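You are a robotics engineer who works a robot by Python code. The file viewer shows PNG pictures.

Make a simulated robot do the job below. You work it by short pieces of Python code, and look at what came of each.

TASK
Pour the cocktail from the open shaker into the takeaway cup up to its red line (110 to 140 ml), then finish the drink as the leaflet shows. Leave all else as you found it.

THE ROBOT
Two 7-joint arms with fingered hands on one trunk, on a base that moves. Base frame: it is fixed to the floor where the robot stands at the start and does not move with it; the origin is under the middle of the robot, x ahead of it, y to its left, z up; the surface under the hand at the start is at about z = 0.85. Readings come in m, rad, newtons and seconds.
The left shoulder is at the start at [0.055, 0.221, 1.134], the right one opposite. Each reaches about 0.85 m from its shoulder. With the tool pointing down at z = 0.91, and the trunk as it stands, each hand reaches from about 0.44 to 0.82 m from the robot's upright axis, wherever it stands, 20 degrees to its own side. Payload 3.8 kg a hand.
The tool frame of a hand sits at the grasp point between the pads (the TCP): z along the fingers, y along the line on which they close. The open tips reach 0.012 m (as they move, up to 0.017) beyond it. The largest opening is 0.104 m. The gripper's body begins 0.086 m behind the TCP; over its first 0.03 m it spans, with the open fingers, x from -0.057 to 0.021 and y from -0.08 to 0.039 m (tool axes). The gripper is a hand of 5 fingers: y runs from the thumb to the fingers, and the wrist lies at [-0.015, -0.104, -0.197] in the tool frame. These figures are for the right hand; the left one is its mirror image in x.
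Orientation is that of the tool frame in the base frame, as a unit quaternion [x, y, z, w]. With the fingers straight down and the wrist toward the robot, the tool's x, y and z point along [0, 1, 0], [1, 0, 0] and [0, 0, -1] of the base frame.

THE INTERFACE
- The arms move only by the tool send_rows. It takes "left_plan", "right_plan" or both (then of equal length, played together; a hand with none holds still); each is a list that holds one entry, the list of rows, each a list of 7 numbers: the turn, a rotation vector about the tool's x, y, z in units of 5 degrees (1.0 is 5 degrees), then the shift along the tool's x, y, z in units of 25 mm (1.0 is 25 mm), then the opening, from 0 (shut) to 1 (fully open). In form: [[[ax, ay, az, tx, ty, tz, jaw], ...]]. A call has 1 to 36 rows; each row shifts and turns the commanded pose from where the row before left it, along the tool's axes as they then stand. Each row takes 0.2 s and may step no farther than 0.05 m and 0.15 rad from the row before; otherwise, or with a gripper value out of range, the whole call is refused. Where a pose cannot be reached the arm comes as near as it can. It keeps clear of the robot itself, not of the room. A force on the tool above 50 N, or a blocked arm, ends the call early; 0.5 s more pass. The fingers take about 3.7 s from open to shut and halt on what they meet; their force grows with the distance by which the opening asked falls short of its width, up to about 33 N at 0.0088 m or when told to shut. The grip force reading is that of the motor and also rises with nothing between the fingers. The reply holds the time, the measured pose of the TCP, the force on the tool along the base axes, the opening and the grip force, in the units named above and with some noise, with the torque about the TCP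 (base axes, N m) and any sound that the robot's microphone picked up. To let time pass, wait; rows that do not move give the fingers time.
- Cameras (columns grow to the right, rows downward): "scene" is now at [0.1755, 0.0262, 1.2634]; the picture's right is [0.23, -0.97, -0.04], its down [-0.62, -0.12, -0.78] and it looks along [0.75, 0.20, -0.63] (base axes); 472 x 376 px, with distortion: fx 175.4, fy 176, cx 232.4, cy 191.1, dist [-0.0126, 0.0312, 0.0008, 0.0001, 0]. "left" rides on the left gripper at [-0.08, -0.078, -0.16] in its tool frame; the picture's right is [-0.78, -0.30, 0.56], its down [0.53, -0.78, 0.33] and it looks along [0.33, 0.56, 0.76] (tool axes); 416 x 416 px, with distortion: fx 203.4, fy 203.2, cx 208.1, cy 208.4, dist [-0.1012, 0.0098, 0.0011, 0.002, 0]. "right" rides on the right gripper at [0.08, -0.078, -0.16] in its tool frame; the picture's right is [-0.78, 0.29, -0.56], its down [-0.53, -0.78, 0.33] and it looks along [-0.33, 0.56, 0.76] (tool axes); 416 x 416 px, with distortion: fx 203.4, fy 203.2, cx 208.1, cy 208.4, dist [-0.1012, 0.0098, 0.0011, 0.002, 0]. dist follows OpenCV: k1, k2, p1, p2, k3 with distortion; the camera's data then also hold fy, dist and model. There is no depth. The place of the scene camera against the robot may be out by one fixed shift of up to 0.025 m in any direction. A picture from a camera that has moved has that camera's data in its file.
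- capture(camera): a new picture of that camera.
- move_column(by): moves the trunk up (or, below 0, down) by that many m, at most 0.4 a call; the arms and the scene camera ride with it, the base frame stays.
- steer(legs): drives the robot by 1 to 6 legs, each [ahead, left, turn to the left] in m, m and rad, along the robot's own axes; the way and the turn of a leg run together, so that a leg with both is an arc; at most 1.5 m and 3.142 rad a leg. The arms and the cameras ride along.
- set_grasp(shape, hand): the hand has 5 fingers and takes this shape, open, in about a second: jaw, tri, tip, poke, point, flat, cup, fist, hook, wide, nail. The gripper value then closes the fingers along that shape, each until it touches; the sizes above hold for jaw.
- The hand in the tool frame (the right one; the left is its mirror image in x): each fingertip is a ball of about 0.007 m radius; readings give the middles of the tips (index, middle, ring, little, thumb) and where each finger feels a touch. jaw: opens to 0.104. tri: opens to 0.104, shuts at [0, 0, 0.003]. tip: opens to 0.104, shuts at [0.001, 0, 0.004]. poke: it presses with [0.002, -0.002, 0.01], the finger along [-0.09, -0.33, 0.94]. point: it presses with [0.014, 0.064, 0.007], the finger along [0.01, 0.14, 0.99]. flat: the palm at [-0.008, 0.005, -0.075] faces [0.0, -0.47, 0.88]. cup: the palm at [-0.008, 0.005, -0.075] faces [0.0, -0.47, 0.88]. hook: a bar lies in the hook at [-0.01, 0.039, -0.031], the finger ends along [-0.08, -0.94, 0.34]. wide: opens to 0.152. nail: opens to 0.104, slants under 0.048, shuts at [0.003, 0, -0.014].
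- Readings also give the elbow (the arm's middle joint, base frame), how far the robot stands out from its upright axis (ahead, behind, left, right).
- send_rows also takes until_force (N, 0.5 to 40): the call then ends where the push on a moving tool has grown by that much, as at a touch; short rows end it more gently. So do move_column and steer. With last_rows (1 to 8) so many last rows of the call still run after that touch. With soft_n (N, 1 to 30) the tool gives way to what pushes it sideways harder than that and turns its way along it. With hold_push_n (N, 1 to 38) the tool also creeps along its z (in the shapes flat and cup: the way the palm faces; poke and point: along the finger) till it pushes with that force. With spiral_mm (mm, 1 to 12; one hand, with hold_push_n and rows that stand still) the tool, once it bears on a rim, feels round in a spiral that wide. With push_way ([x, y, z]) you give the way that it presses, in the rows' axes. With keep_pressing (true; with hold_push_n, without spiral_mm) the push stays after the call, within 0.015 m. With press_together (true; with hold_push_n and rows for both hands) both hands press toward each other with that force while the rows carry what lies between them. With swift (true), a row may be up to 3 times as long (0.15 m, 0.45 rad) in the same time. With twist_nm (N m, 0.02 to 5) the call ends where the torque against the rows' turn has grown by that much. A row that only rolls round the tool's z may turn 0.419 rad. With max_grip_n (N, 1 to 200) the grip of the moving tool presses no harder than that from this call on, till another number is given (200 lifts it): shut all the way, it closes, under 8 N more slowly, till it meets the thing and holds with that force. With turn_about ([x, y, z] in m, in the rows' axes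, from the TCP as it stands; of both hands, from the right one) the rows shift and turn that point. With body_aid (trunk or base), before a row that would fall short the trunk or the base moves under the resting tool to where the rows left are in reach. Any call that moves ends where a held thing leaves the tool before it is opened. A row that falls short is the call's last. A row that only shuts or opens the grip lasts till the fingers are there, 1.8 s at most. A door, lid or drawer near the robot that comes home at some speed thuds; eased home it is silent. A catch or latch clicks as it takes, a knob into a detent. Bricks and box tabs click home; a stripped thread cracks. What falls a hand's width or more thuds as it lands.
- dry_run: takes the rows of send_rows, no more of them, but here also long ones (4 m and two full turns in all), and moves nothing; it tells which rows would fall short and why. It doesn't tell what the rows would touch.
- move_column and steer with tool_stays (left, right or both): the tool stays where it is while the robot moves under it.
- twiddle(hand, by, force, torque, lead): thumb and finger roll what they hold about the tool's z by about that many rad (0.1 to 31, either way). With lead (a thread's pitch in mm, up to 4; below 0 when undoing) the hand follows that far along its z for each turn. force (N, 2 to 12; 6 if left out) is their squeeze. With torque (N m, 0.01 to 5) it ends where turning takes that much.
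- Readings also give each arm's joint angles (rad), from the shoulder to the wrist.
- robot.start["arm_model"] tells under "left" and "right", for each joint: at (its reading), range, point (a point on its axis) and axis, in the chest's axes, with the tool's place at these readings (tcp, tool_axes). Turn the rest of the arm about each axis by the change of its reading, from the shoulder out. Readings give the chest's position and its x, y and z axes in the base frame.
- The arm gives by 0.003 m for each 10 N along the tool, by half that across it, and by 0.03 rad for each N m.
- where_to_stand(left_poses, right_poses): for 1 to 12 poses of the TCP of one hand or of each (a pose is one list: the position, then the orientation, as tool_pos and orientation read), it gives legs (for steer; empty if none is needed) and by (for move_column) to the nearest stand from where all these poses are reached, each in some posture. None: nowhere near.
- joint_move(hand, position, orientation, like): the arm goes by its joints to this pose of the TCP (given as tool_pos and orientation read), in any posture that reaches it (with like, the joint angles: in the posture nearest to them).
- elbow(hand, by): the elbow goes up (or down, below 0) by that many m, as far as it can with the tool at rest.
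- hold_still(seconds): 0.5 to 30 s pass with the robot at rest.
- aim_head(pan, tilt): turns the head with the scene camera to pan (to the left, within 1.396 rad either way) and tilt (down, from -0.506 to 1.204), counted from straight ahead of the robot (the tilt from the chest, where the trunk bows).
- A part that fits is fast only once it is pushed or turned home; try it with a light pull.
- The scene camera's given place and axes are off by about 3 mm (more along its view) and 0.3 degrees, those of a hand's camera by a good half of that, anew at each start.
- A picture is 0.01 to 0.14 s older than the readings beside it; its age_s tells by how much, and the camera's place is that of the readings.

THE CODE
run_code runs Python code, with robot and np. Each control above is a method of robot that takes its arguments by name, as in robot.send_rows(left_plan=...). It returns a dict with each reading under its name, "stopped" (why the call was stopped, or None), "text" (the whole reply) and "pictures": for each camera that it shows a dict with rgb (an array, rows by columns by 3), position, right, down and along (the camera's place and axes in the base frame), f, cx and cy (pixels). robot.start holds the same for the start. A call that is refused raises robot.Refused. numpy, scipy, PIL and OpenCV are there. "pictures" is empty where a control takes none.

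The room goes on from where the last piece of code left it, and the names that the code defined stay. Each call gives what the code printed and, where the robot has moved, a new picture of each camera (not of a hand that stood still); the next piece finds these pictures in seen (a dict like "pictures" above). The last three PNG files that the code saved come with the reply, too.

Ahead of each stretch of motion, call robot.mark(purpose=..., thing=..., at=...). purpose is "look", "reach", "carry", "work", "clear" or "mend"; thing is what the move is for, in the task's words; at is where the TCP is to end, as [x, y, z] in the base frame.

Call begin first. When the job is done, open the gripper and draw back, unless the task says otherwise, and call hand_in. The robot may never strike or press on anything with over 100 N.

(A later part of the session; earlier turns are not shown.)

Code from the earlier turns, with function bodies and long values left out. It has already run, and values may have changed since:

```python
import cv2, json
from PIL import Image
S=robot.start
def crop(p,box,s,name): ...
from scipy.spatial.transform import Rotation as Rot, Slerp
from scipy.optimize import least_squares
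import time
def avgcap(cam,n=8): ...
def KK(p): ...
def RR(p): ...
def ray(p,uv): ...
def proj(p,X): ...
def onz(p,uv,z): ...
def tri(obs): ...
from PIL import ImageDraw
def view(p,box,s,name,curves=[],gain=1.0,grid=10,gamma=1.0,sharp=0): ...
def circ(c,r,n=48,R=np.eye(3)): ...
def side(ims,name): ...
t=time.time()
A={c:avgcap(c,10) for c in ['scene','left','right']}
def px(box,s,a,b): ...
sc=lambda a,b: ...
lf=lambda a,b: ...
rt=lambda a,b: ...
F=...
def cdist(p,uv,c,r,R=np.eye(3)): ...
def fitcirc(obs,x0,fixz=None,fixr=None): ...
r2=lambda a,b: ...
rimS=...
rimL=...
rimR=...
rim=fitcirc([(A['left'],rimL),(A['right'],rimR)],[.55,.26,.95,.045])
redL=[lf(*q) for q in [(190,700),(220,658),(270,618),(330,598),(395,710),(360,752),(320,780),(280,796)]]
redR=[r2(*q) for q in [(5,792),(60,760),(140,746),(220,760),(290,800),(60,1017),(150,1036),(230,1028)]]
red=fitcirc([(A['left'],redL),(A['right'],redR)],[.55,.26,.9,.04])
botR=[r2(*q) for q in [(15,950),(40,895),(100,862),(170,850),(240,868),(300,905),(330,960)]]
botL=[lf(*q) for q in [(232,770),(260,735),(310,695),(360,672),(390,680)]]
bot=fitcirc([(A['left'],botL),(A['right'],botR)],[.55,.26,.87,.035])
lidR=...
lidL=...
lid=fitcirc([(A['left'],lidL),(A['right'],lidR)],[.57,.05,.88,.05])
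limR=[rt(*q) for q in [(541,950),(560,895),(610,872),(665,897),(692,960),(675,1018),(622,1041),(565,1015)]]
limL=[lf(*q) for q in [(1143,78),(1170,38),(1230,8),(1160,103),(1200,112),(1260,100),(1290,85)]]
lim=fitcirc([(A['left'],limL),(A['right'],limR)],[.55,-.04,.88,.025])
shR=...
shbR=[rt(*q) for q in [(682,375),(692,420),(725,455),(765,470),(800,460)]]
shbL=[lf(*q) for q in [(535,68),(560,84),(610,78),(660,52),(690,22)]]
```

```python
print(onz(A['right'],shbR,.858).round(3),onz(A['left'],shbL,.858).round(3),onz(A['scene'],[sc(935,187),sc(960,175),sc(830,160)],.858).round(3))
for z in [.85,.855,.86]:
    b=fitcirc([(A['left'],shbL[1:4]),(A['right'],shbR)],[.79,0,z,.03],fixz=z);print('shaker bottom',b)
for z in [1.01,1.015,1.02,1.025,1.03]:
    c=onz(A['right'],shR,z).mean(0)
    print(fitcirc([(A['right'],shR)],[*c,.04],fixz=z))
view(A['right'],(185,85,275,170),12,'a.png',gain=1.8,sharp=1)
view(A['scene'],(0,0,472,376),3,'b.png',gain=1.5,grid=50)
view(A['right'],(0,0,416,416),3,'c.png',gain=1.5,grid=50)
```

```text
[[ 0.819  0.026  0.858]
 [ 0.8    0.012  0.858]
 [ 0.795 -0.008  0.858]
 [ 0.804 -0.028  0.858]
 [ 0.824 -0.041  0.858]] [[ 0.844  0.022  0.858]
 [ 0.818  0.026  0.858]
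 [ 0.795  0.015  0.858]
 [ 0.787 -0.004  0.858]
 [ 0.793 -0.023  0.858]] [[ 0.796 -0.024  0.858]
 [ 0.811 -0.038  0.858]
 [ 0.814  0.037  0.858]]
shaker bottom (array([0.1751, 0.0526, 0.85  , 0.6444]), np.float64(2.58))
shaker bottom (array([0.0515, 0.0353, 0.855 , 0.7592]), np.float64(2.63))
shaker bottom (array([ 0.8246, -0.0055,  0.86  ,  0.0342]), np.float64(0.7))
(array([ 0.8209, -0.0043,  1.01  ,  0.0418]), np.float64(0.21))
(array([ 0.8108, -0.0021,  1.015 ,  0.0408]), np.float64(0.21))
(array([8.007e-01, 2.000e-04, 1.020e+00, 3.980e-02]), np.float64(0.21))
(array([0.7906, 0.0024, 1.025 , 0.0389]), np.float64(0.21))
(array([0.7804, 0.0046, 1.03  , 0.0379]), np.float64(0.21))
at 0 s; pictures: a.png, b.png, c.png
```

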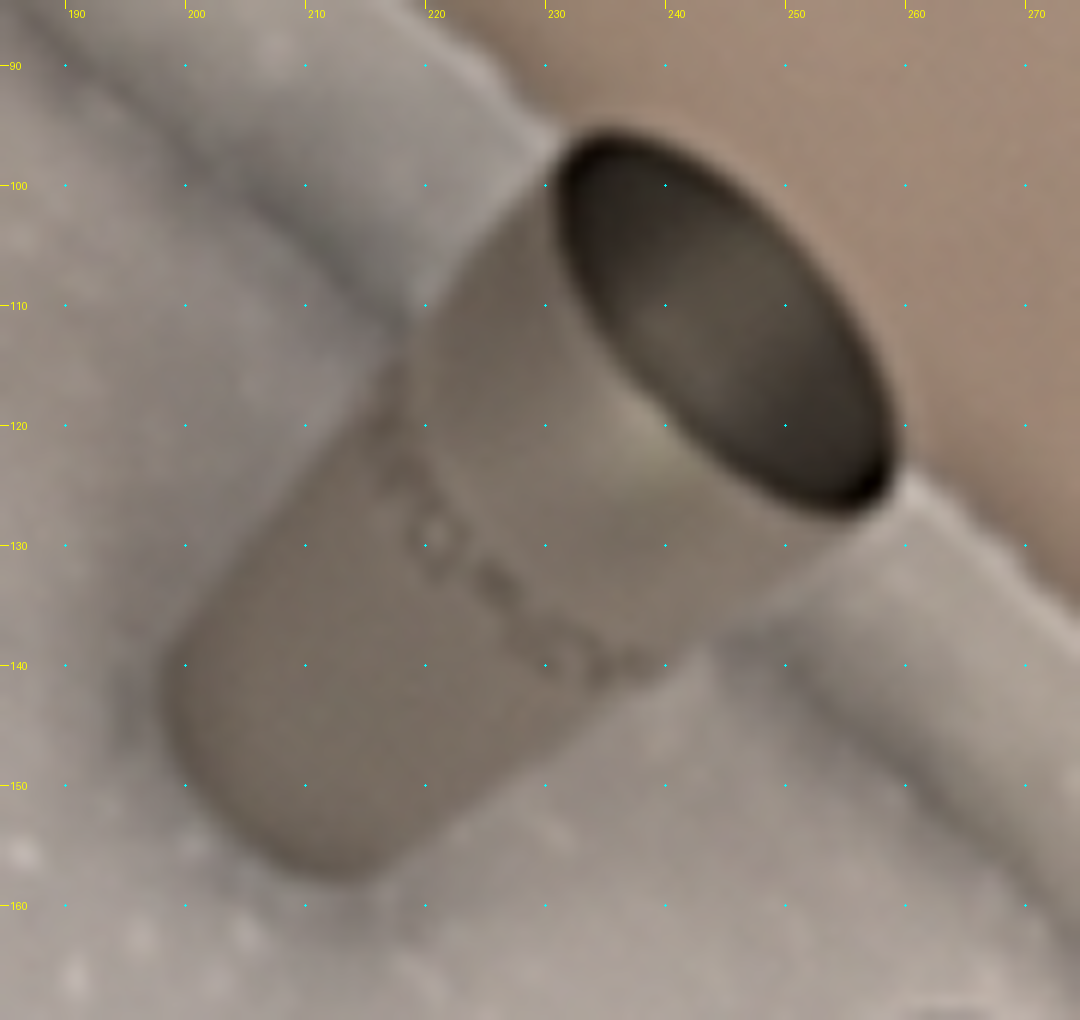

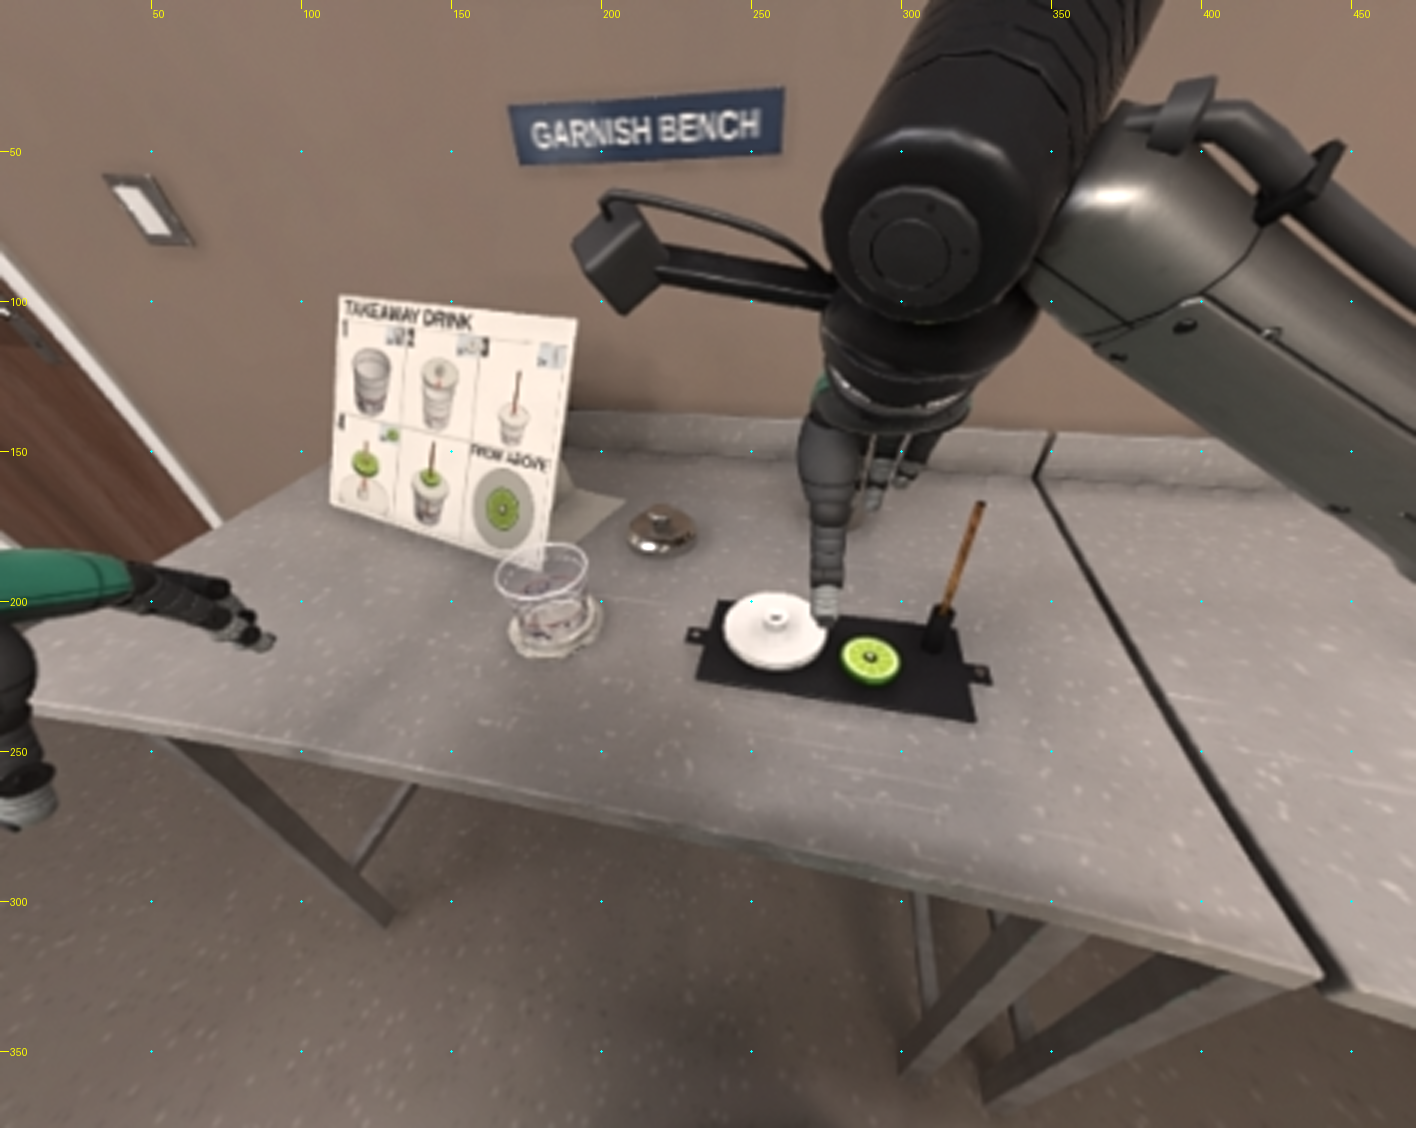

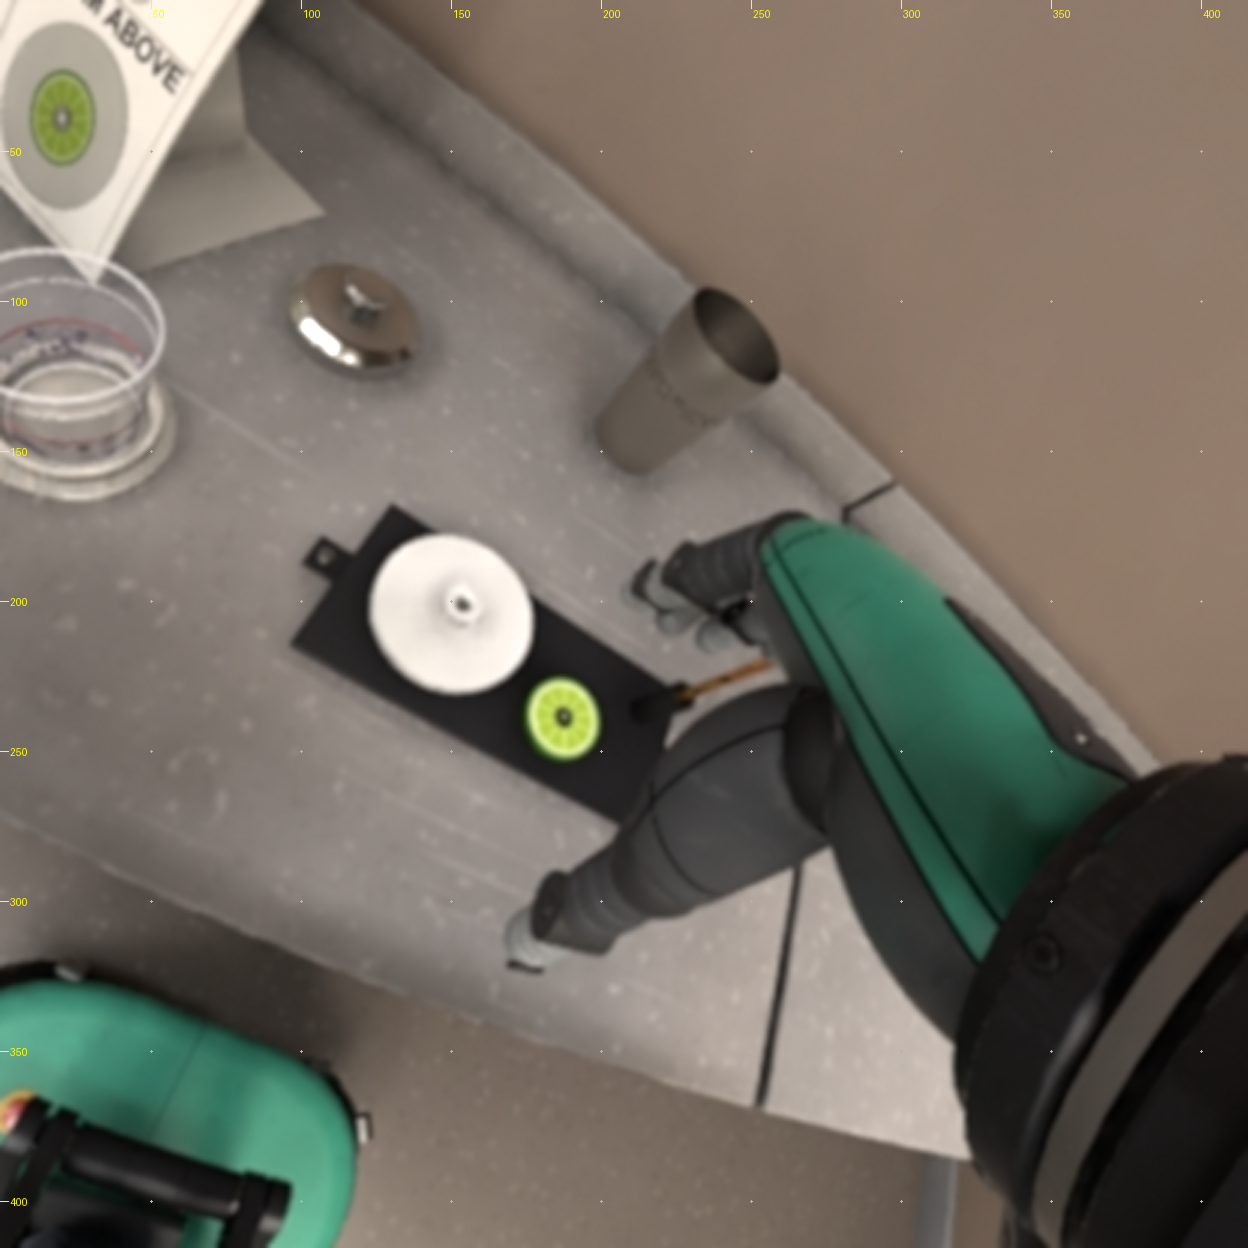

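```python
np.set_printoptions(precision=4,suppress=True,linewidth=160)
AM=S['arm_model']
def fk(h,q,full=False):
    m=AM[h];R=np.eye(3);t=np.zeros(3);pts=[];axs=[]
    for i in range(7):
        a=np.array(m['axis'][i]);a/=np.linalg.norm(a);p=np.array(m['point'][i])
        pts.append(R@p+t);axs.append(R@a)
        th=q[i]-m['at'][i];K=np.array([[0,-a[2],a[1]],[a[2],0,-a[0]],[-a[1],a[0],0]])
        Ri=np.eye(3)+np.sin(th)*K+(1-np.cos(th))*K@K
        t=R@(p-Ri@p)+t;R=R@Ri
    P=R@np.array(m['tcp'])+t;RT=R@np.array(m['tool_axes']).T
    return (P,RT,np.array(pts),np.array(axs)) if full else (P,RT)
def ik(h,P,R,chest,q0,w=0.02):
    cp,cR=chest;Pc=cR.T@(np.array(P)-cp);Rc=cR.T@R
    rg=np.array(AM[h]['range']);mid=rg.mean(1);hw=(rg[:,1]-rg[:,0])/2
    q0=np.clip(q0,rg[:,0]+1e-3,rg[:,1]-1e-3)
    def f(q):
        p,r=fk(h,q)
        return np.r_[(p-Pc)*30,Rot.from_matrix(r@Rc.T).as_rotvec()*6,w*((q-mid)/hw)**3*2,w*(q-q0)]
    s=least_squares(f,q0,bounds=(rg[:,0],rg[:,1]))
    return s.x,np.linalg.norm(s.fun[:3])/30,np.linalg.norm(s.fun[3:6])/6,np.min(hw-abs(s.x-mid))
def chest_of(r): return np.array(r['chest position']),np.array(r['chest axes']).T
D=np.deg2rad
def Rz(a): return Rot.from_rotvec([0,0,D(a)]).as_matrix()
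def Rax(ax,a): ax=np.array(ax,float);return Rot.from_rotvec(ax/np.linalg.norm(ax)*D(a)).as_matrix()
def Rside(az,pitch):
    R0=np.array([[0,0,1],[0,-1,0],[1,0,0.]]).T
    return Rz(az)@Rax([0,1,0],pitch)@R0
RD=np.array([[0,1,0],[1,0,0],[0,0,-1.]]).T
def Rdown(az): return Rz(az)@RD
# straw top, wall, edges
d=ray(A['scene'],sc(1239,125));o=A['scene']['position'];k=((np.array([.6036,-.1108])-o[:2])@d[:2])/(d[:2]@d[:2]);print('straw top',o+k*d)
print('upstand',onz(A['scene'],[(345,160),(250,154)],.858),'edge',onz(A['scene'],[(200,268),(440,324),(20,235)],.858))
print('cap',tri([(A['scene'],sc(490,142)),(A['right'],rt(222,105)),(A['left'],lf(235,345))]))
print('leaflet',onz(A['scene'],[(110,168),(180,190)],.86))
cp,cR=chest_of(S)
def pourR(az,tilt,uaz):
    u=Rz(uaz)@[1,0,0];return Rax(np.cross([0,0,1],u),tilt)@Rside(az,20)
seq=[('pre',[.72,-.04,1.02],Rside(20,25)),('grasp',[.835,0,.94],Rside(20,20)),('p0',[.58,.19,.98],Rside(55,20)),('p60',[.575,.21,.97],pourR(55,60,100)),('p90',[.575,.21,1.0],pourR(55,90,100)),
('back',[.835,0,.94],Rside(20,20)),('lid',[.571,.051,.897],Rdown(20)),('lid2',[.558,.289,.96],Rdown(45)),('straw',[.604,-.111,.99],Rdown(10)),('straw2',[.558,.289,1.10],Rdown(45)),('lime',[.549,-.043,.88],Rdown(20)),('lime2',[.558,.289,1.03],Rdown(45))]
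for off in [(0.06,.14,0),(0.08,.14,.1),(0.10,.18,.15),(0.06,.2,.1)]:
    print(off);q=np.array(S['right_joint angles'])
    for n,P,R in seq:
        q,e1,e2,mg=ik('right',P,R,(cp+off,cR),q)
        el=cR@fk('right',q,True)[2][3]+cp+off
        print('  ',n,q.round(2),round(e1,4),round(e2,3),'margin',round(mg,2),'elbow',el.round(2))
```

```text
straw top [ 0.6038 -0.1101  1.0227]
upstand [[ 0.9774 -0.2931  0.858 ]
 [ 0.9667  0.138   0.858 ]] edge [[ 0.3624  0.1657  0.858 ]
 [ 0.3674 -0.2928  0.858 ]
 [ 0.3552  0.7126  0.858 ]]
cap (array([0.7281, 0.2188, 0.9046]), [array([ 0.6, -0.2]), array([-1.1, -0.4]), array([0.1, 0.2])])
leaflet [[0.7222 0.751  0.86  ]
 [0.6314 0.3523 0.86  ]]
(0.06, 0.14, 0)
   pre [ 0.75  0.4  -0.51  1.92 -0.27 -1.4   2.12] 0.0 0.0 margin 0.6 elbow [ 0.29 -0.18  0.92]
   grasp [ 0.88  0.12 -0.52  1.25 -0.56 -0.95  2.36] 0.0 0.0 margin 0.52 elbow [ 0.33 -0.1   0.93]
   p0 [ 0.46  0.27 -0.76  2.19 -0.29 -1.12  2.  ] 0.0 0.0 margin 0.32 elbow [ 0.22 -0.14  0.87]
   p60 [ 0.7   0.1  -1.03  2.03 -0.63 -1.5   1.23] 0.0 0.0 margin 0.49 elbow [ 0.28 -0.09  0.89]
   p90 [ 0.76 -0.   -1.09  1.94 -0.8  -1.56  0.74] 0.0 0.0 margin 0.4 elbow [ 0.29 -0.05  0.9 ]
   back [ 0.83  0.03 -0.4   1.25 -0.64 -0.9   2.27] 0.0 0.0 margin 0.44 elbow [ 0.32 -0.08  0.92]
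   lid [ 1.01  0.73 -0.89  2.04  0.75 -1.41  0.67] 0.0 0.0 margin 0.47 elbow [ 0.3  -0.26  1.  ]
   lid2 [ 1.45  0.15 -1.21  1.59  0.95 -1.33  0.55] 0.0 0.0 margin 0.55 elbow [ 0.4  -0.1   1.06]
   straw [ 1.43  1.17 -1.08  1.95  1.2  -1.27  0.58] 0.0 0.0 margin 0.57 elbow [ 0.25 -0.34  1.11]
   straw2 [ 1.89  0.14 -1.29  1.46  1.36 -1.34  0.56] 0.0 0.0 margin 0.54 elbow [ 0.4  -0.09  1.19]
   lime [ 1.41  1.2  -1.4   2.15  0.99 -1.01  0.73] 0.0 0.0 margin 0.36 elbow [ 0.24 -0.34  1.1 ]
   lime2 [ 1.79  0.18 -1.38  1.55  1.27 -1.24  0.62] 0.0 0.0 margin 0.59 elbow [ 0.41 -0.11  1.16]
(0.08, 0.14, 0.1)
   pre [ 0.5   0.39 -0.5   1.9  -0.44 -1.21  2.25] 0.0 0.0 margin 0.62 elbow [ 0.25 -0.18  0.98]
   grasp [ 0.73  0.07 -0.48  1.14 -0.81 -0.79  2.55] 0.0 0.0 margin 0.45 elbow [ 0.31 -0.09  1.  ]
   p0 [ 0.21  0.28 -0.76  2.08 -0.52 -0.84  2.11] 0.0 0.0 margin 0.43 elbow [ 0.17 -0.14  0.95]
   p60 [ 0.42  0.13 -1.04  1.94 -0.87 -1.28  1.36] 0.0 0.0 margin 0.53 elbow [ 0.22 -0.09  0.96]
   p90 [ 0.5   0.04 -1.11  1.86 -1.03 -1.39  0.91] 0.0 0.0 margin 0.44 elbow [ 0.24 -0.07  0.96]
   back [ 0.7   0.01 -0.39  1.14 -0.86 -0.75  2.5 ] 0.0 0.0 margin 0.41 elbow [ 0.31 -0.07  1.  ]
   lid [ 0.81  0.76 -0.98  2.02  0.55 -1.21  0.71] 0.0 0.0 margin 0.49 elbow [ 0.29 -0.26  1.06]
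   lid2 [ 1.2   0.17 -1.24  1.64  0.72 -1.25  0.55] 0.0 0.0 margin 0.57 elbow [ 0.39 -0.1   1.1 ]
   straw [ 1.13  1.22 -1.04  2.03  1.   -1.09  0.66] 0.0 0.0 margin 0.48 elbow [ 0.24 -0.35  1.18]
   straw2 [ 1.65  0.19 -1.32  1.65  1.12 -1.3   0.67] 0.0 0.0 margin 0.59 elbow [ 0.43 -0.11  1.22]
   lime [ 1.11  1.17 -1.4   2.11  0.69 -0.86  0.83] 0.0 0.0 margin 0.4 elbow [ 0.25 -0.34  1.16]
   lime2 [ 1.54  0.21 -1.4   1.67  1.   -1.2   0.69] 0.0 0.0 margin 0.62 elbow [ 0.42 -0.11  1.19]
(0.1, 0.18, 0.15)
   pre [ 0.29  0.37 -0.35  1.91 -0.5  -1.03  2.22] 0.0 0.0 margin 0.6 elbow [ 0.22 -0.14  1.01]
   grasp [ 0.6   0.06 -0.33  1.14 -0.94 -0.64  2.59] 0.0 0.0 margin 0.41 elbow [ 0.3  -0.05  1.03]
   p0 [ 0.01  0.33 -0.64  2.08 -0.59 -0.63  2.14] 0.0 0.0 margin 0.44 elbow [ 0.14 -0.12  1.  ]
   p60 [ 0.19  0.21 -0.93  1.98 -1.   -1.1   1.42] 0.0 0.0 margin 0.54 elbow [ 0.18 -0.08  0.99]
   p90 [ 0.28  0.14 -1.04  1.92 -1.16 -1.24  0.98] 0.0 0.0 margin 0.55 elbow [ 0.21 -0.06  1.  ]
   back [ 0.58  0.02 -0.27  1.14 -0.98 -0.61  2.55] 0.0 0.0 margin 0.42 elbow [ 0.3  -0.04  1.03]
   lid [ 0.66  0.88 -0.96  2.03  0.5  -1.05  0.7 ] 0.0 0.0 margin 0.48 elbow [ 0.27 -0.25  1.11]
   lid2 [ 1.02  0.3  -1.22  1.77  0.61 -1.21  0.52] 0.0 0.0 margin 0.7 elbow [ 0.38 -0.1   1.11]
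   straw [ 0.95  1.35 -1.03  2.03  0.97 -0.9   0.63] 0.0 0.0 margin 0.48 elbow [ 0.23 -0.32  1.23]
   straw2 [ 1.5   0.34 -1.32  1.86  1.01 -1.29  0.7 ] 0.0 0.0 margin 0.66 elbow [ 0.43 -0.11  1.23]
   lime [ 0.96  1.25 -1.39  2.06  0.59 -0.69  0.83] 0.0 0.0 margin 0.45 elbow [ 0.24 -0.31  1.21]
   lime2 [ 1.39  0.36 -1.41  1.84  0.87 -1.18  0.71] 0.0 0.0 margin 0.67 elbow [ 0.42 -0.12  1.2 ]
(0.06, 0.2, 0.1)
   pre [ 0.46  0.4  -0.33  1.85 -0.35 -1.07  2.13] 0.0 0.0 margin 0.67 elbow [ 0.22 -0.13  0.98]
   grasp [ 0.74  0.09 -0.32  1.07 -0.78 -0.64  2.45] 0.0 0.0 margin 0.49 elbow [ 0.3  -0.04  1.01]
   p0 [ 0.17  0.39 -0.6   2.12 -0.33 -0.74  2.02] 0.0 0.0 margin 0.39 elbow [ 0.14 -0.12  0.96]
   p60 [ 0.37  0.27 -0.9   2.04 -0.78 -1.18  1.32] 0.0 0.0 margin 0.48 elbow [ 0.19 -0.08  0.96]
   p90 [ 0.45  0.19 -1.    1.99 -0.95 -1.29  0.88] 0.0 0.0 margin 0.53 elbow [ 0.21 -0.05  0.96]
   back [ 0.73  0.04 -0.23  1.07 -0.82 -0.61  2.39] 0.0 0.0 margin 0.44 elbow [ 0.3  -0.02  1.  ]
   lid [ 0.72  0.86 -0.82  1.98  0.66 -1.13  0.55] 0.0 0.0 margin 0.53 elbow [ 0.24 -0.23  1.07]
   lid2 [ 1.13  0.32 -1.13  1.73  0.76 -1.25  0.43] 0.0 0.0 margin 0.72 elbow [ 0.36 -0.09  1.08]
   straw [ 1.04  1.27 -0.92  1.89  1.12 -1.02  0.45] 0.0 0.0 margin 0.62 elbow [ 0.21 -0.29  1.18]
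   straw2 [ 1.59  0.36 -1.25  1.74  1.15 -1.31  0.56] 0.0 0.0 margin 0.7 elbow [ 0.4  -0.1   1.21]
   lime [ 1.09  1.27 -1.34  2.01  0.87 -0.74  0.62] 0.0 0.0 margin 0.5 elbow [ 0.21 -0.29  1.17]
   lime2 [ 1.52  0.39 -1.37  1.76  1.06 -1.17  0.59] 0.0 0.0 margin 0.76 elbow [ 0.39 -0.1   1.18]
at 0 s; pictures: none, as the robot has not moved
```

```python
robot.mark(purpose='reach',thing='shaker',at=[0.835,0.0,0.94])
r=robot.move_column(by=0.10)
print(r['text'])
B={c:avgcap(c,6) for c in ['scene','left','right']}
```

```text
time: 1.8
left_tool_pos: [0.3073, 0.3975, 1.1025]
left_orientation: [0.708, 0.707, -0.003, -0.001]
left_force: [0.0, 0.4, 0.2]
left_wrist_torque: [-0.01, 0.03, 0.02]
left_width: 0.1035
left_finger_force: 0.0
left_shape: jaw
left_fingertips: [[-0.0058, 0.0577, 0.0034], [0.0108, 0.0587, 0.0037], [0.0275, 0.0592, -0.0009], [0.0435, 0.0574, -0.0189], [0.0005, -0.0586, 0.0028]]
left_joint angles: [-0.105, 0.714, 0.881, 2.449, 1.117, -1.915, 0.141]
left_elbow: [0.0107, 0.4305, 1.0325]
right_tool_pos: [0.4659, 0.0098, 1.1592]
right_orientation: [0.707, 0.707, -0.002, -0.001]
right_force: [0.3, -0.7, 0.3]
right_wrist_torque: [-0.01, 0.0, 0.02]
right_width: 0.1039
right_finger_force: 0.0
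right_shape: jaw
right_fingertips: [[0.0061, 0.0578, 0.0031], [-0.0112, 0.0586, 0.0042], [-0.0281, 0.0594, 0.0002], [-0.0433, 0.0572, -0.0191], [-0.0005, -0.0587, 0.0024]]
right_joint angles: [1.316, 0.241, -0.913, 1.868, 0.689, -2.009, 1.093]
right_elbow: [0.3058, -0.2674, 1.1672]
trunk travel left (down, up): [-0.313, 0.143]
robot x, y, heading: [-0.0026, -0.0059, 0.003]
stands out: [0.543, 0.316, 0.498, 0.332]
chest position: [-0.0134, -0.0007, 1.2426]
chest axes: [[0.9984, 0.0, -0.0559], [0.0, 1.0, -0.0001], [0.0559, 0.0001, 0.9984]]
head pan, tilt: [0.234, 0.524]
at 2 s; pictures: scene, right, left
```

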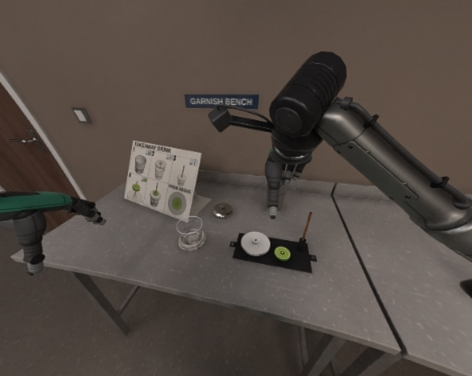

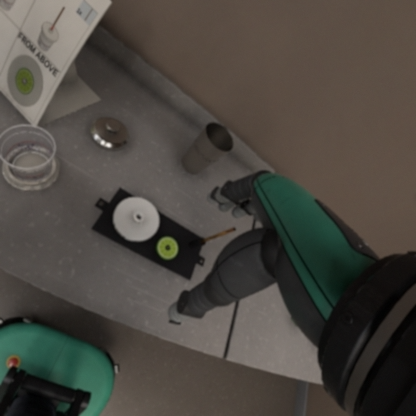

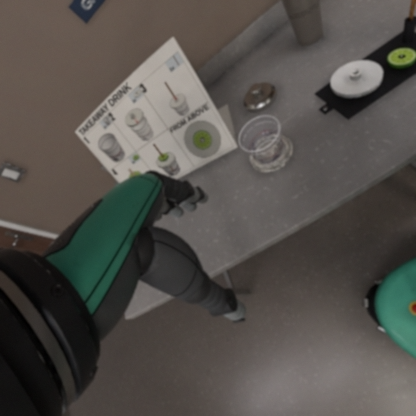

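```python
robot.mark(purpose='reach',thing='shaker',at=[0.835,0.0,0.94])
r=robot.steer(legs=[[0.10,0.16,0]])
print(r['text'])
C={c:avgcap(c,6) for c in ['scene','left','right']}
view(C['right'],(80,80,300,300),6,'a.png',gain=1.5,sharp=1,curves=[circ([.824,-.005,1.008],.042,24),circ([.824,-.005,.858],.034,24),circ([.5578,.2893,.9352],.0452,24),circ([.5718,.0509,.8858],.0525,24)])
view(B['right'],(90,100,250,290),7,'b.png',gain=1.5,sharp=1,curves=[circ([.824,-.005,1.008],.042,24),circ([.824,-.005,.858],.034,24),[[.6038,-.1101,1.0227]],circ([.5718,.0509,.8858],.0525,24)])
view(C['scene'],(200,150,400,300),6,'c.png',gain=1.5,sharp=1,curves=[circ([.824,-.005,1.008],.042,24),circ([.824,-.005,.858],.034,24),circ([.5578,.2893,.9352],.0452,24),circ([.5718,.0509,.8858],.0525,24)])
```

```text
time: 3.5
left_tool_pos: [0.4037, 0.5519, 1.1055]
left_orientation: [0.707, 0.707, 0.0, -0.001]
left_force: [-0.4, -0.2, 0.0]
left_wrist_torque: [0.05, 0.0, -0.01]
left_width: 0.1035
left_finger_force: 0.0
left_shape: jaw
left_fingertips: [[-0.0058, 0.0577, 0.0034], [0.0108, 0.0587, 0.0037], [0.0275, 0.0592, -0.0009], [0.0435, 0.0574, -0.0189], [0.0005, -0.0586, 0.0028]]
left_joint angles: [-0.103, 0.717, 0.881, 2.449, 1.117, -1.915, 0.145]
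left_elbow: [0.1109, 0.5873, 1.0365]
right_tool_pos: [0.5639, 0.1675, 1.1621]
right_orientation: [0.706, 0.708, 0.001, -0.001]
right_force: [0.7, -0.9, -0.2]
right_wrist_torque: [0.03, -0.01, 0.0]
right_width: 0.1039
right_finger_force: 0.0
right_shape: jaw
right_fingertips: [[0.0061, 0.0578, 0.0031], [-0.0112, 0.0586, 0.0042], [-0.0281, 0.0594, 0.0002], [-0.0433, 0.0572, -0.0191], [-0.0005, -0.0587, 0.0024]]
right_joint angles: [1.318, 0.239, -0.911, 1.868, 0.691, -2.011, 1.093]
right_elbow: [0.4078, -0.1102, 1.1711]
trunk travel left (down, up): [-0.313, 0.143]
robot x, y, heading: [0.1028, 0.1555, 0.003]
stands out: [0.54, 0.392, 0.497, 0.335]
chest position: [0.0837, 0.1545, 1.2424]
chest axes: [[0.9986, 0.0042, -0.0532], [-0.0041, 1.0, 0.0023], [0.0532, -0.002, 0.9986]]
head pan, tilt: [0.236, 0.524]
at 4 s; pictures: scene, right, left, a.png, b.png, c.png
```

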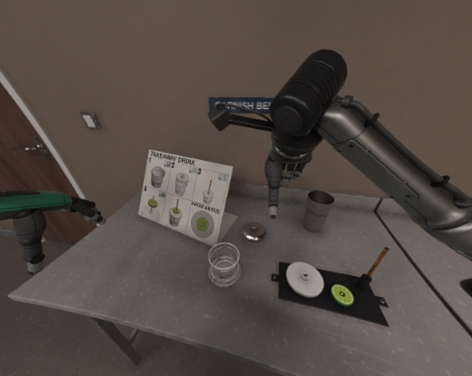

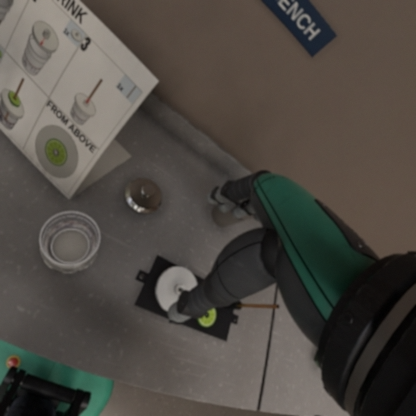

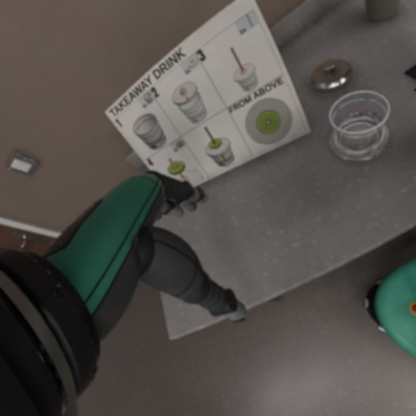

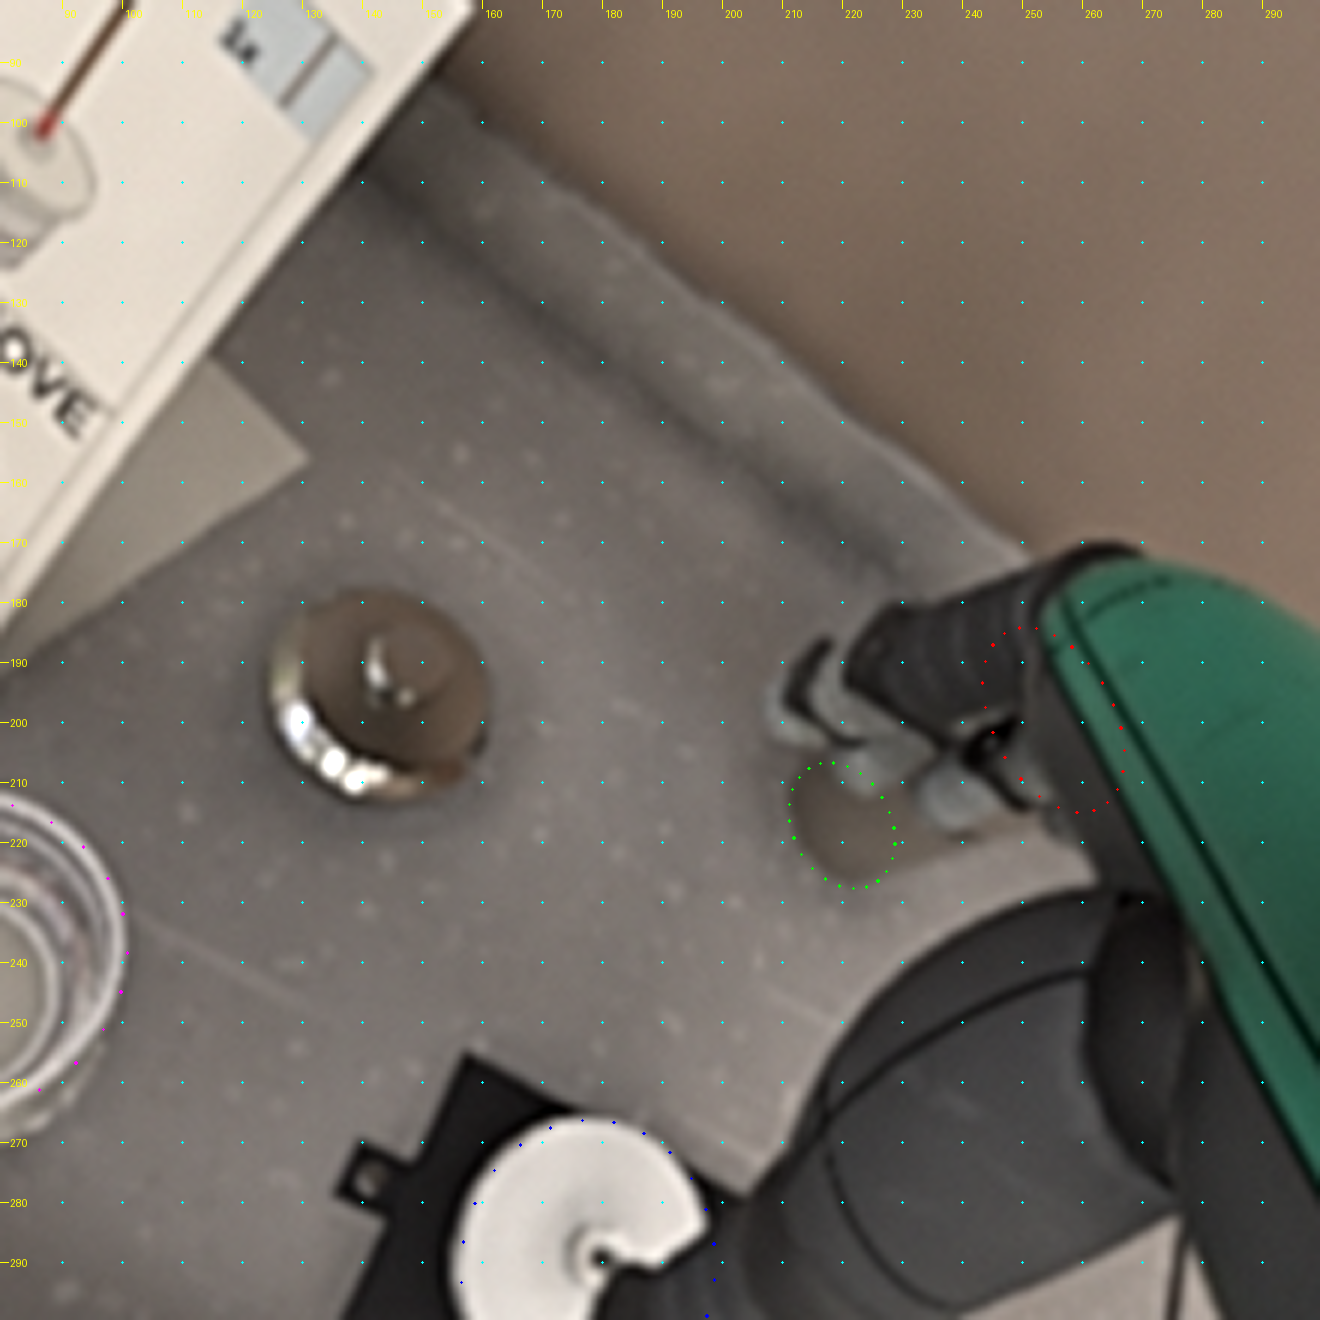

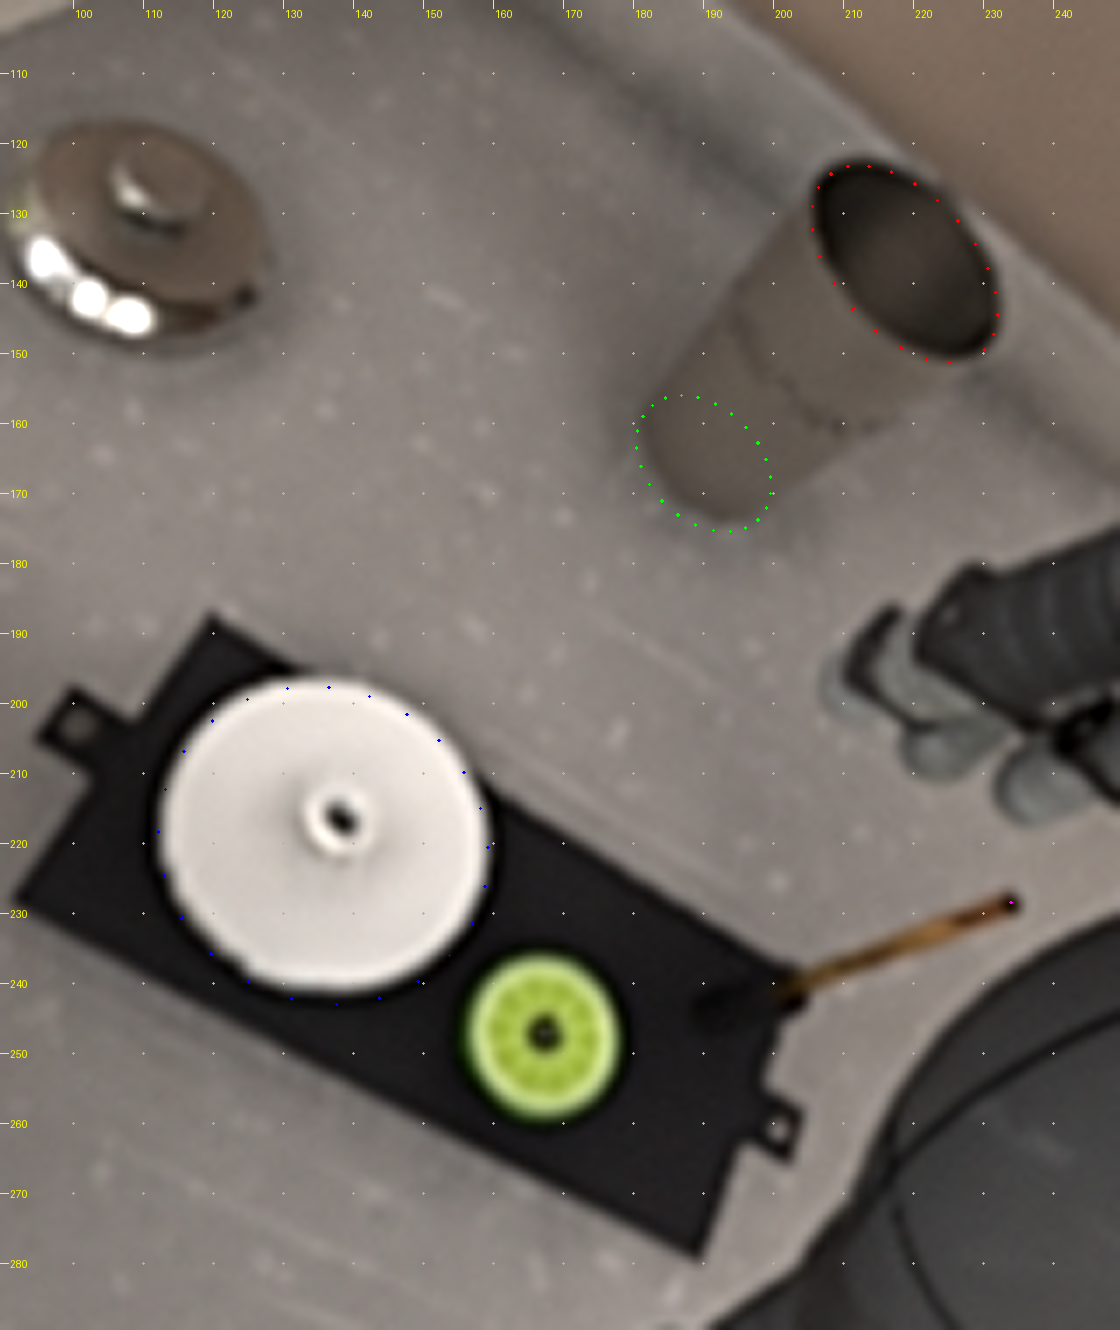

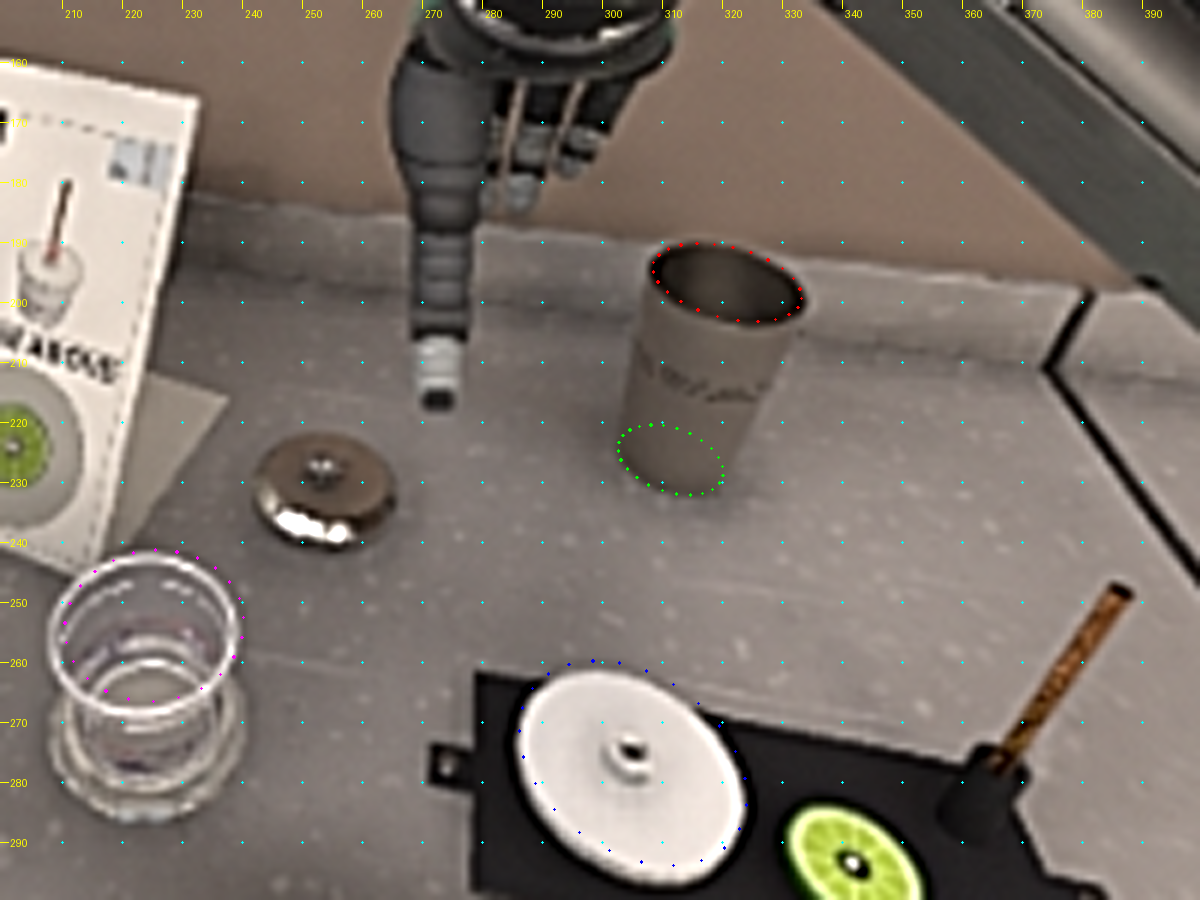

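```python
from scipy.interpolate import CubicSpline, PchipInterpolator
from scipy.spatial.transform import RotationSpline
rs=[robot.capture(camera='right') for _ in range(12)]
print(rs[0].keys())
for k in ['time','right_tool_pos','right_orientation','right_force','right_wrist_torque']:
    if k in rs[0]:
        a=np.array([x[k] for x in rs]);print(k,a.mean(0),a.std(0))
a=np.array([x['pictures']['right']['position'] for x in rs]);print(a.mean(0),a.std(0))
def pose(r,h='right'): return np.array(r[h+'_tool_pos']),Rot.from_quat(r[h+'_orientation']).as_matrix()
def rows_from(P0,R0,poses,jaws):
    rows=[];P,R=P0,R0
    if np.isscalar(jaws): jaws=[jaws]*len(poses)
    for (P1,R1),j in zip(poses,jaws):
        t=R.T@(P1-P)/0.025;w=Rot.from_matrix(R.T@R1).as_rotvec()/D(5)
        rows.append([*map(float,w),*map(float,t),float(j)]);P,R=P1,R1
    return rows
def path(way,v=0.03,w=0.12,n=None,ramp=0.25):
    Ps=np.array([p for p,_ in way],float);Rs=Rot.from_matrix([r for _,r in way])
    seg=[max(np.linalg.norm(Ps[i+1]-Ps[i])/v,(Rs[i].inv()*Rs[i+1]).magnitude()/w,1e-3) for i in range(len(way)-1)]
    T=np.r_[0,np.cumsum(seg)]
    if n is None:n=max(2,int(np.ceil(T[-1]/(1-ramp))))
    u=(np.arange(n)+.5)/n;vel=np.minimum(1,np.minimum(u,1-u)/max(ramp,1e-6));s=np.clip(np.cumsum(vel)/vel.sum()*T[-1],0,T[-1])
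    fp=PchipInterpolator(T,Ps);fr=RotationSpline(T,Rs) if len(way)>2 else Slerp(T,Rs)
    return [(fp(x),fr(x).as_matrix()) for x in s]
CMD={'right':pose(r,'right'),'left':pose(r,'left')}
LAST=r
def brief(r,h='right'):
    print('t',r['time'],'stopped',r['stopped'])
    P,R=pose(r,h)
    print(' pos',P,'err mm',((P-CMD[h][0])*1e3).round(1),'rot err deg',np.rad2deg(Rot.from_matrix(R@CMD[h][1].T).as_rotvec()).round(2))
    for l in r['text'].split('\n'):
        o='left' if h=='right' else 'right'
        if l.startswith((o+'_','time','trunk','robot x','stands','chest axes','head',h+'_tool_pos',h+'_orientation',h+'_shape')):continue
        print(' ',l)
def go(poses,jaw,h='right',show=True,**kw):
    global LAST
    rows=rows_from(*CMD[h],poses,jaw)
    r=robot.send_rows(**{h+'_plan':[rows]},**kw);LAST=r
    CMD[h]=poses[-1]
    if show:brief(r,h)
    if r['stopped'] or 'hold_push_n' in kw or 'soft_n' in kw: CMD[h]=pose(r,h)
    return r
def dry(poses,jaw=1,h='right'):
    print(robot.dry_run(**{h+'_plan':[rows_from(*CMD[h],poses,jaw)]})['text'])
def segdist(a,b,c,d):
    s=np.linspace(0,1,30)[:,None];X=a+(b-a)*s;Y=np.array(c)+(np.array(d)-c)*s
    return np.min(np.linalg.norm(X[:,None]-Y[None],axis=2))
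def sim(poses,h='right',q=None,every=2):
    ch=chest_of(LAST);q=np.array(LAST[h+'_joint angles']) if q is None else q
    for i,(P,R) in enumerate(poses):
        if i%every and i<len(poses)-1: continue
        q,e1,e2,mg=ik(h,P,R,ch,q);pts=fk(h,q,True)[2]@ch[1].T+ch[0]
        st=(np.array([.604,-.11,.86]),np.array([.604,-.11,1.023]))
        print(i,P.round(3),'q',q.round(2),'e',round(e1,3),'mg',round(mg,2),'el',pts[3].round(2),'wr',pts[5].round(3),'straw',round(min(segdist(pts[3],pts[5],*st),segdist(pts[5],P+R@[-.02,.05,-.03],*st)),3))
    return q
SH=np.array([.824,-.005,.86])
RG=Rside(20,20);dG=Rz(20)@[1,0,0]
PG=np.array([SH[0],SH[1],.943])+dG*0.012
PPRE=PG-dG*0.085+[0,0,0.025]
pl=path([CMD['right'],(np.array([.68,.04,1.07]),Rside(42,42)),(PPRE,RG)])
pl=path([CMD['right'],(PPRE,RG)],v=.025,w=.11)
print(len(pl));dry(pl+[(PG,RG)]);sim(pl+[(PG,RG)])
```

```text
dict_keys(['stopped', 'text', 'taken', 'pictures'])
[0.4844 0.2467 1.3243] [0. 0. 0.]
21
every row is in reach
right fingertips at the last pose, as now bent (base frame): [[0.861, -0.052, 0.948], [0.857, -0.055, 0.932], [0.848, -0.058, 0.917], [0.825, -0.064, 0.91], [0.818, 0.056, 0.942]]
0 [0.565 0.166 1.161] q [ 1.74  0.44 -1.35  1.87  1.11 -1.68  1.36] e 0.0 mg 0.32 el [ 0.4  -0.16  1.28] wr [0.46  0.15  1.358] straw 0.306
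2 [0.574 0.157 1.152] q [ 1.88  0.51 -1.54  1.91  1.16 -1.52  1.49] e 0.0 mg 0.48 el [ 0.38 -0.18  1.31] wr [0.461 0.136 1.343] straw 0.29
4 [0.593 0.138 1.133] q [ 1.86  0.6  -1.59  1.98  1.04 -1.44  1.64] e 0.0 mg 0.53 el [ 0.38 -0.21  1.3 ] wr [0.464 0.11  1.313] straw 0.259
6 [0.617 0.113 1.108] q [ 1.72  0.7  -1.58  2.04  0.82 -1.4   1.82] e 0.0 mg 0.47 el [ 0.37 -0.23  1.26] wr [0.468 0.081 1.272] straw 0.22
8 [0.641 0.088 1.084] q [ 1.51  0.78 -1.49  2.06  0.57 -1.37  1.97] e 0.0 mg 0.45 el [ 0.35 -0.25  1.22] wr [0.474 0.056 1.228] straw 0.183
10 [0.666 0.063 1.059] q [ 1.24  0.81 -1.33  2.04  0.32 -1.34  2.09] e 0.0 mg 0.47 el [ 0.33 -0.26  1.16] wr [0.481 0.037 1.183] straw 0.149
12 [0.69  0.037 1.034] q [ 0.92  0.76 -1.08  1.97  0.05 -1.28  2.17] e 0.0 mg 0.54 el [ 0.31 -0.25  1.1 ] wr [0.492 0.023 1.138] straw 0.118
14 [0.714 0.012 1.01 ] q [ 0.59  0.59 -0.77  1.87 -0.23 -1.17  2.19] e 0.0 mg 0.65 el [ 0.27 -0.21  1.03] wr [0.507 0.012 1.093] straw 0.092
16 [ 0.737 -0.011  0.987] q [ 0.4   0.35 -0.51  1.73 -0.48 -1.    2.21] e 0.0 mg 0.75 el [ 0.24 -0.15  0.99] wr [0.524 0.006 1.053] straw 0.08
18 [ 0.751 -0.025  0.973] q [ 0.34  0.19 -0.37  1.63 -0.64 -0.88  2.26] e 0.0 mg 0.6 el [ 0.23 -0.11  0.97] wr [0.536 0.004 1.029] straw 0.077
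20 [ 0.755 -0.03   0.968] q [ 0.33  0.13 -0.31  1.6  -0.7  -0.83  2.27] e 0.0 mg 0.54 el [ 0.23 -0.1   0.97] wr [0.541 0.003 1.021] straw 0.076
21 [ 0.835 -0.001  0.943] q [ 0.62  0.02 -0.35  1.09 -0.87 -0.7   2.5 ] e 0.0 mg 0.42 el [ 0.3  -0.06  1.01] wr [0.621 0.032 0.996] straw 0.132
at 4 s; pictures: scene
```

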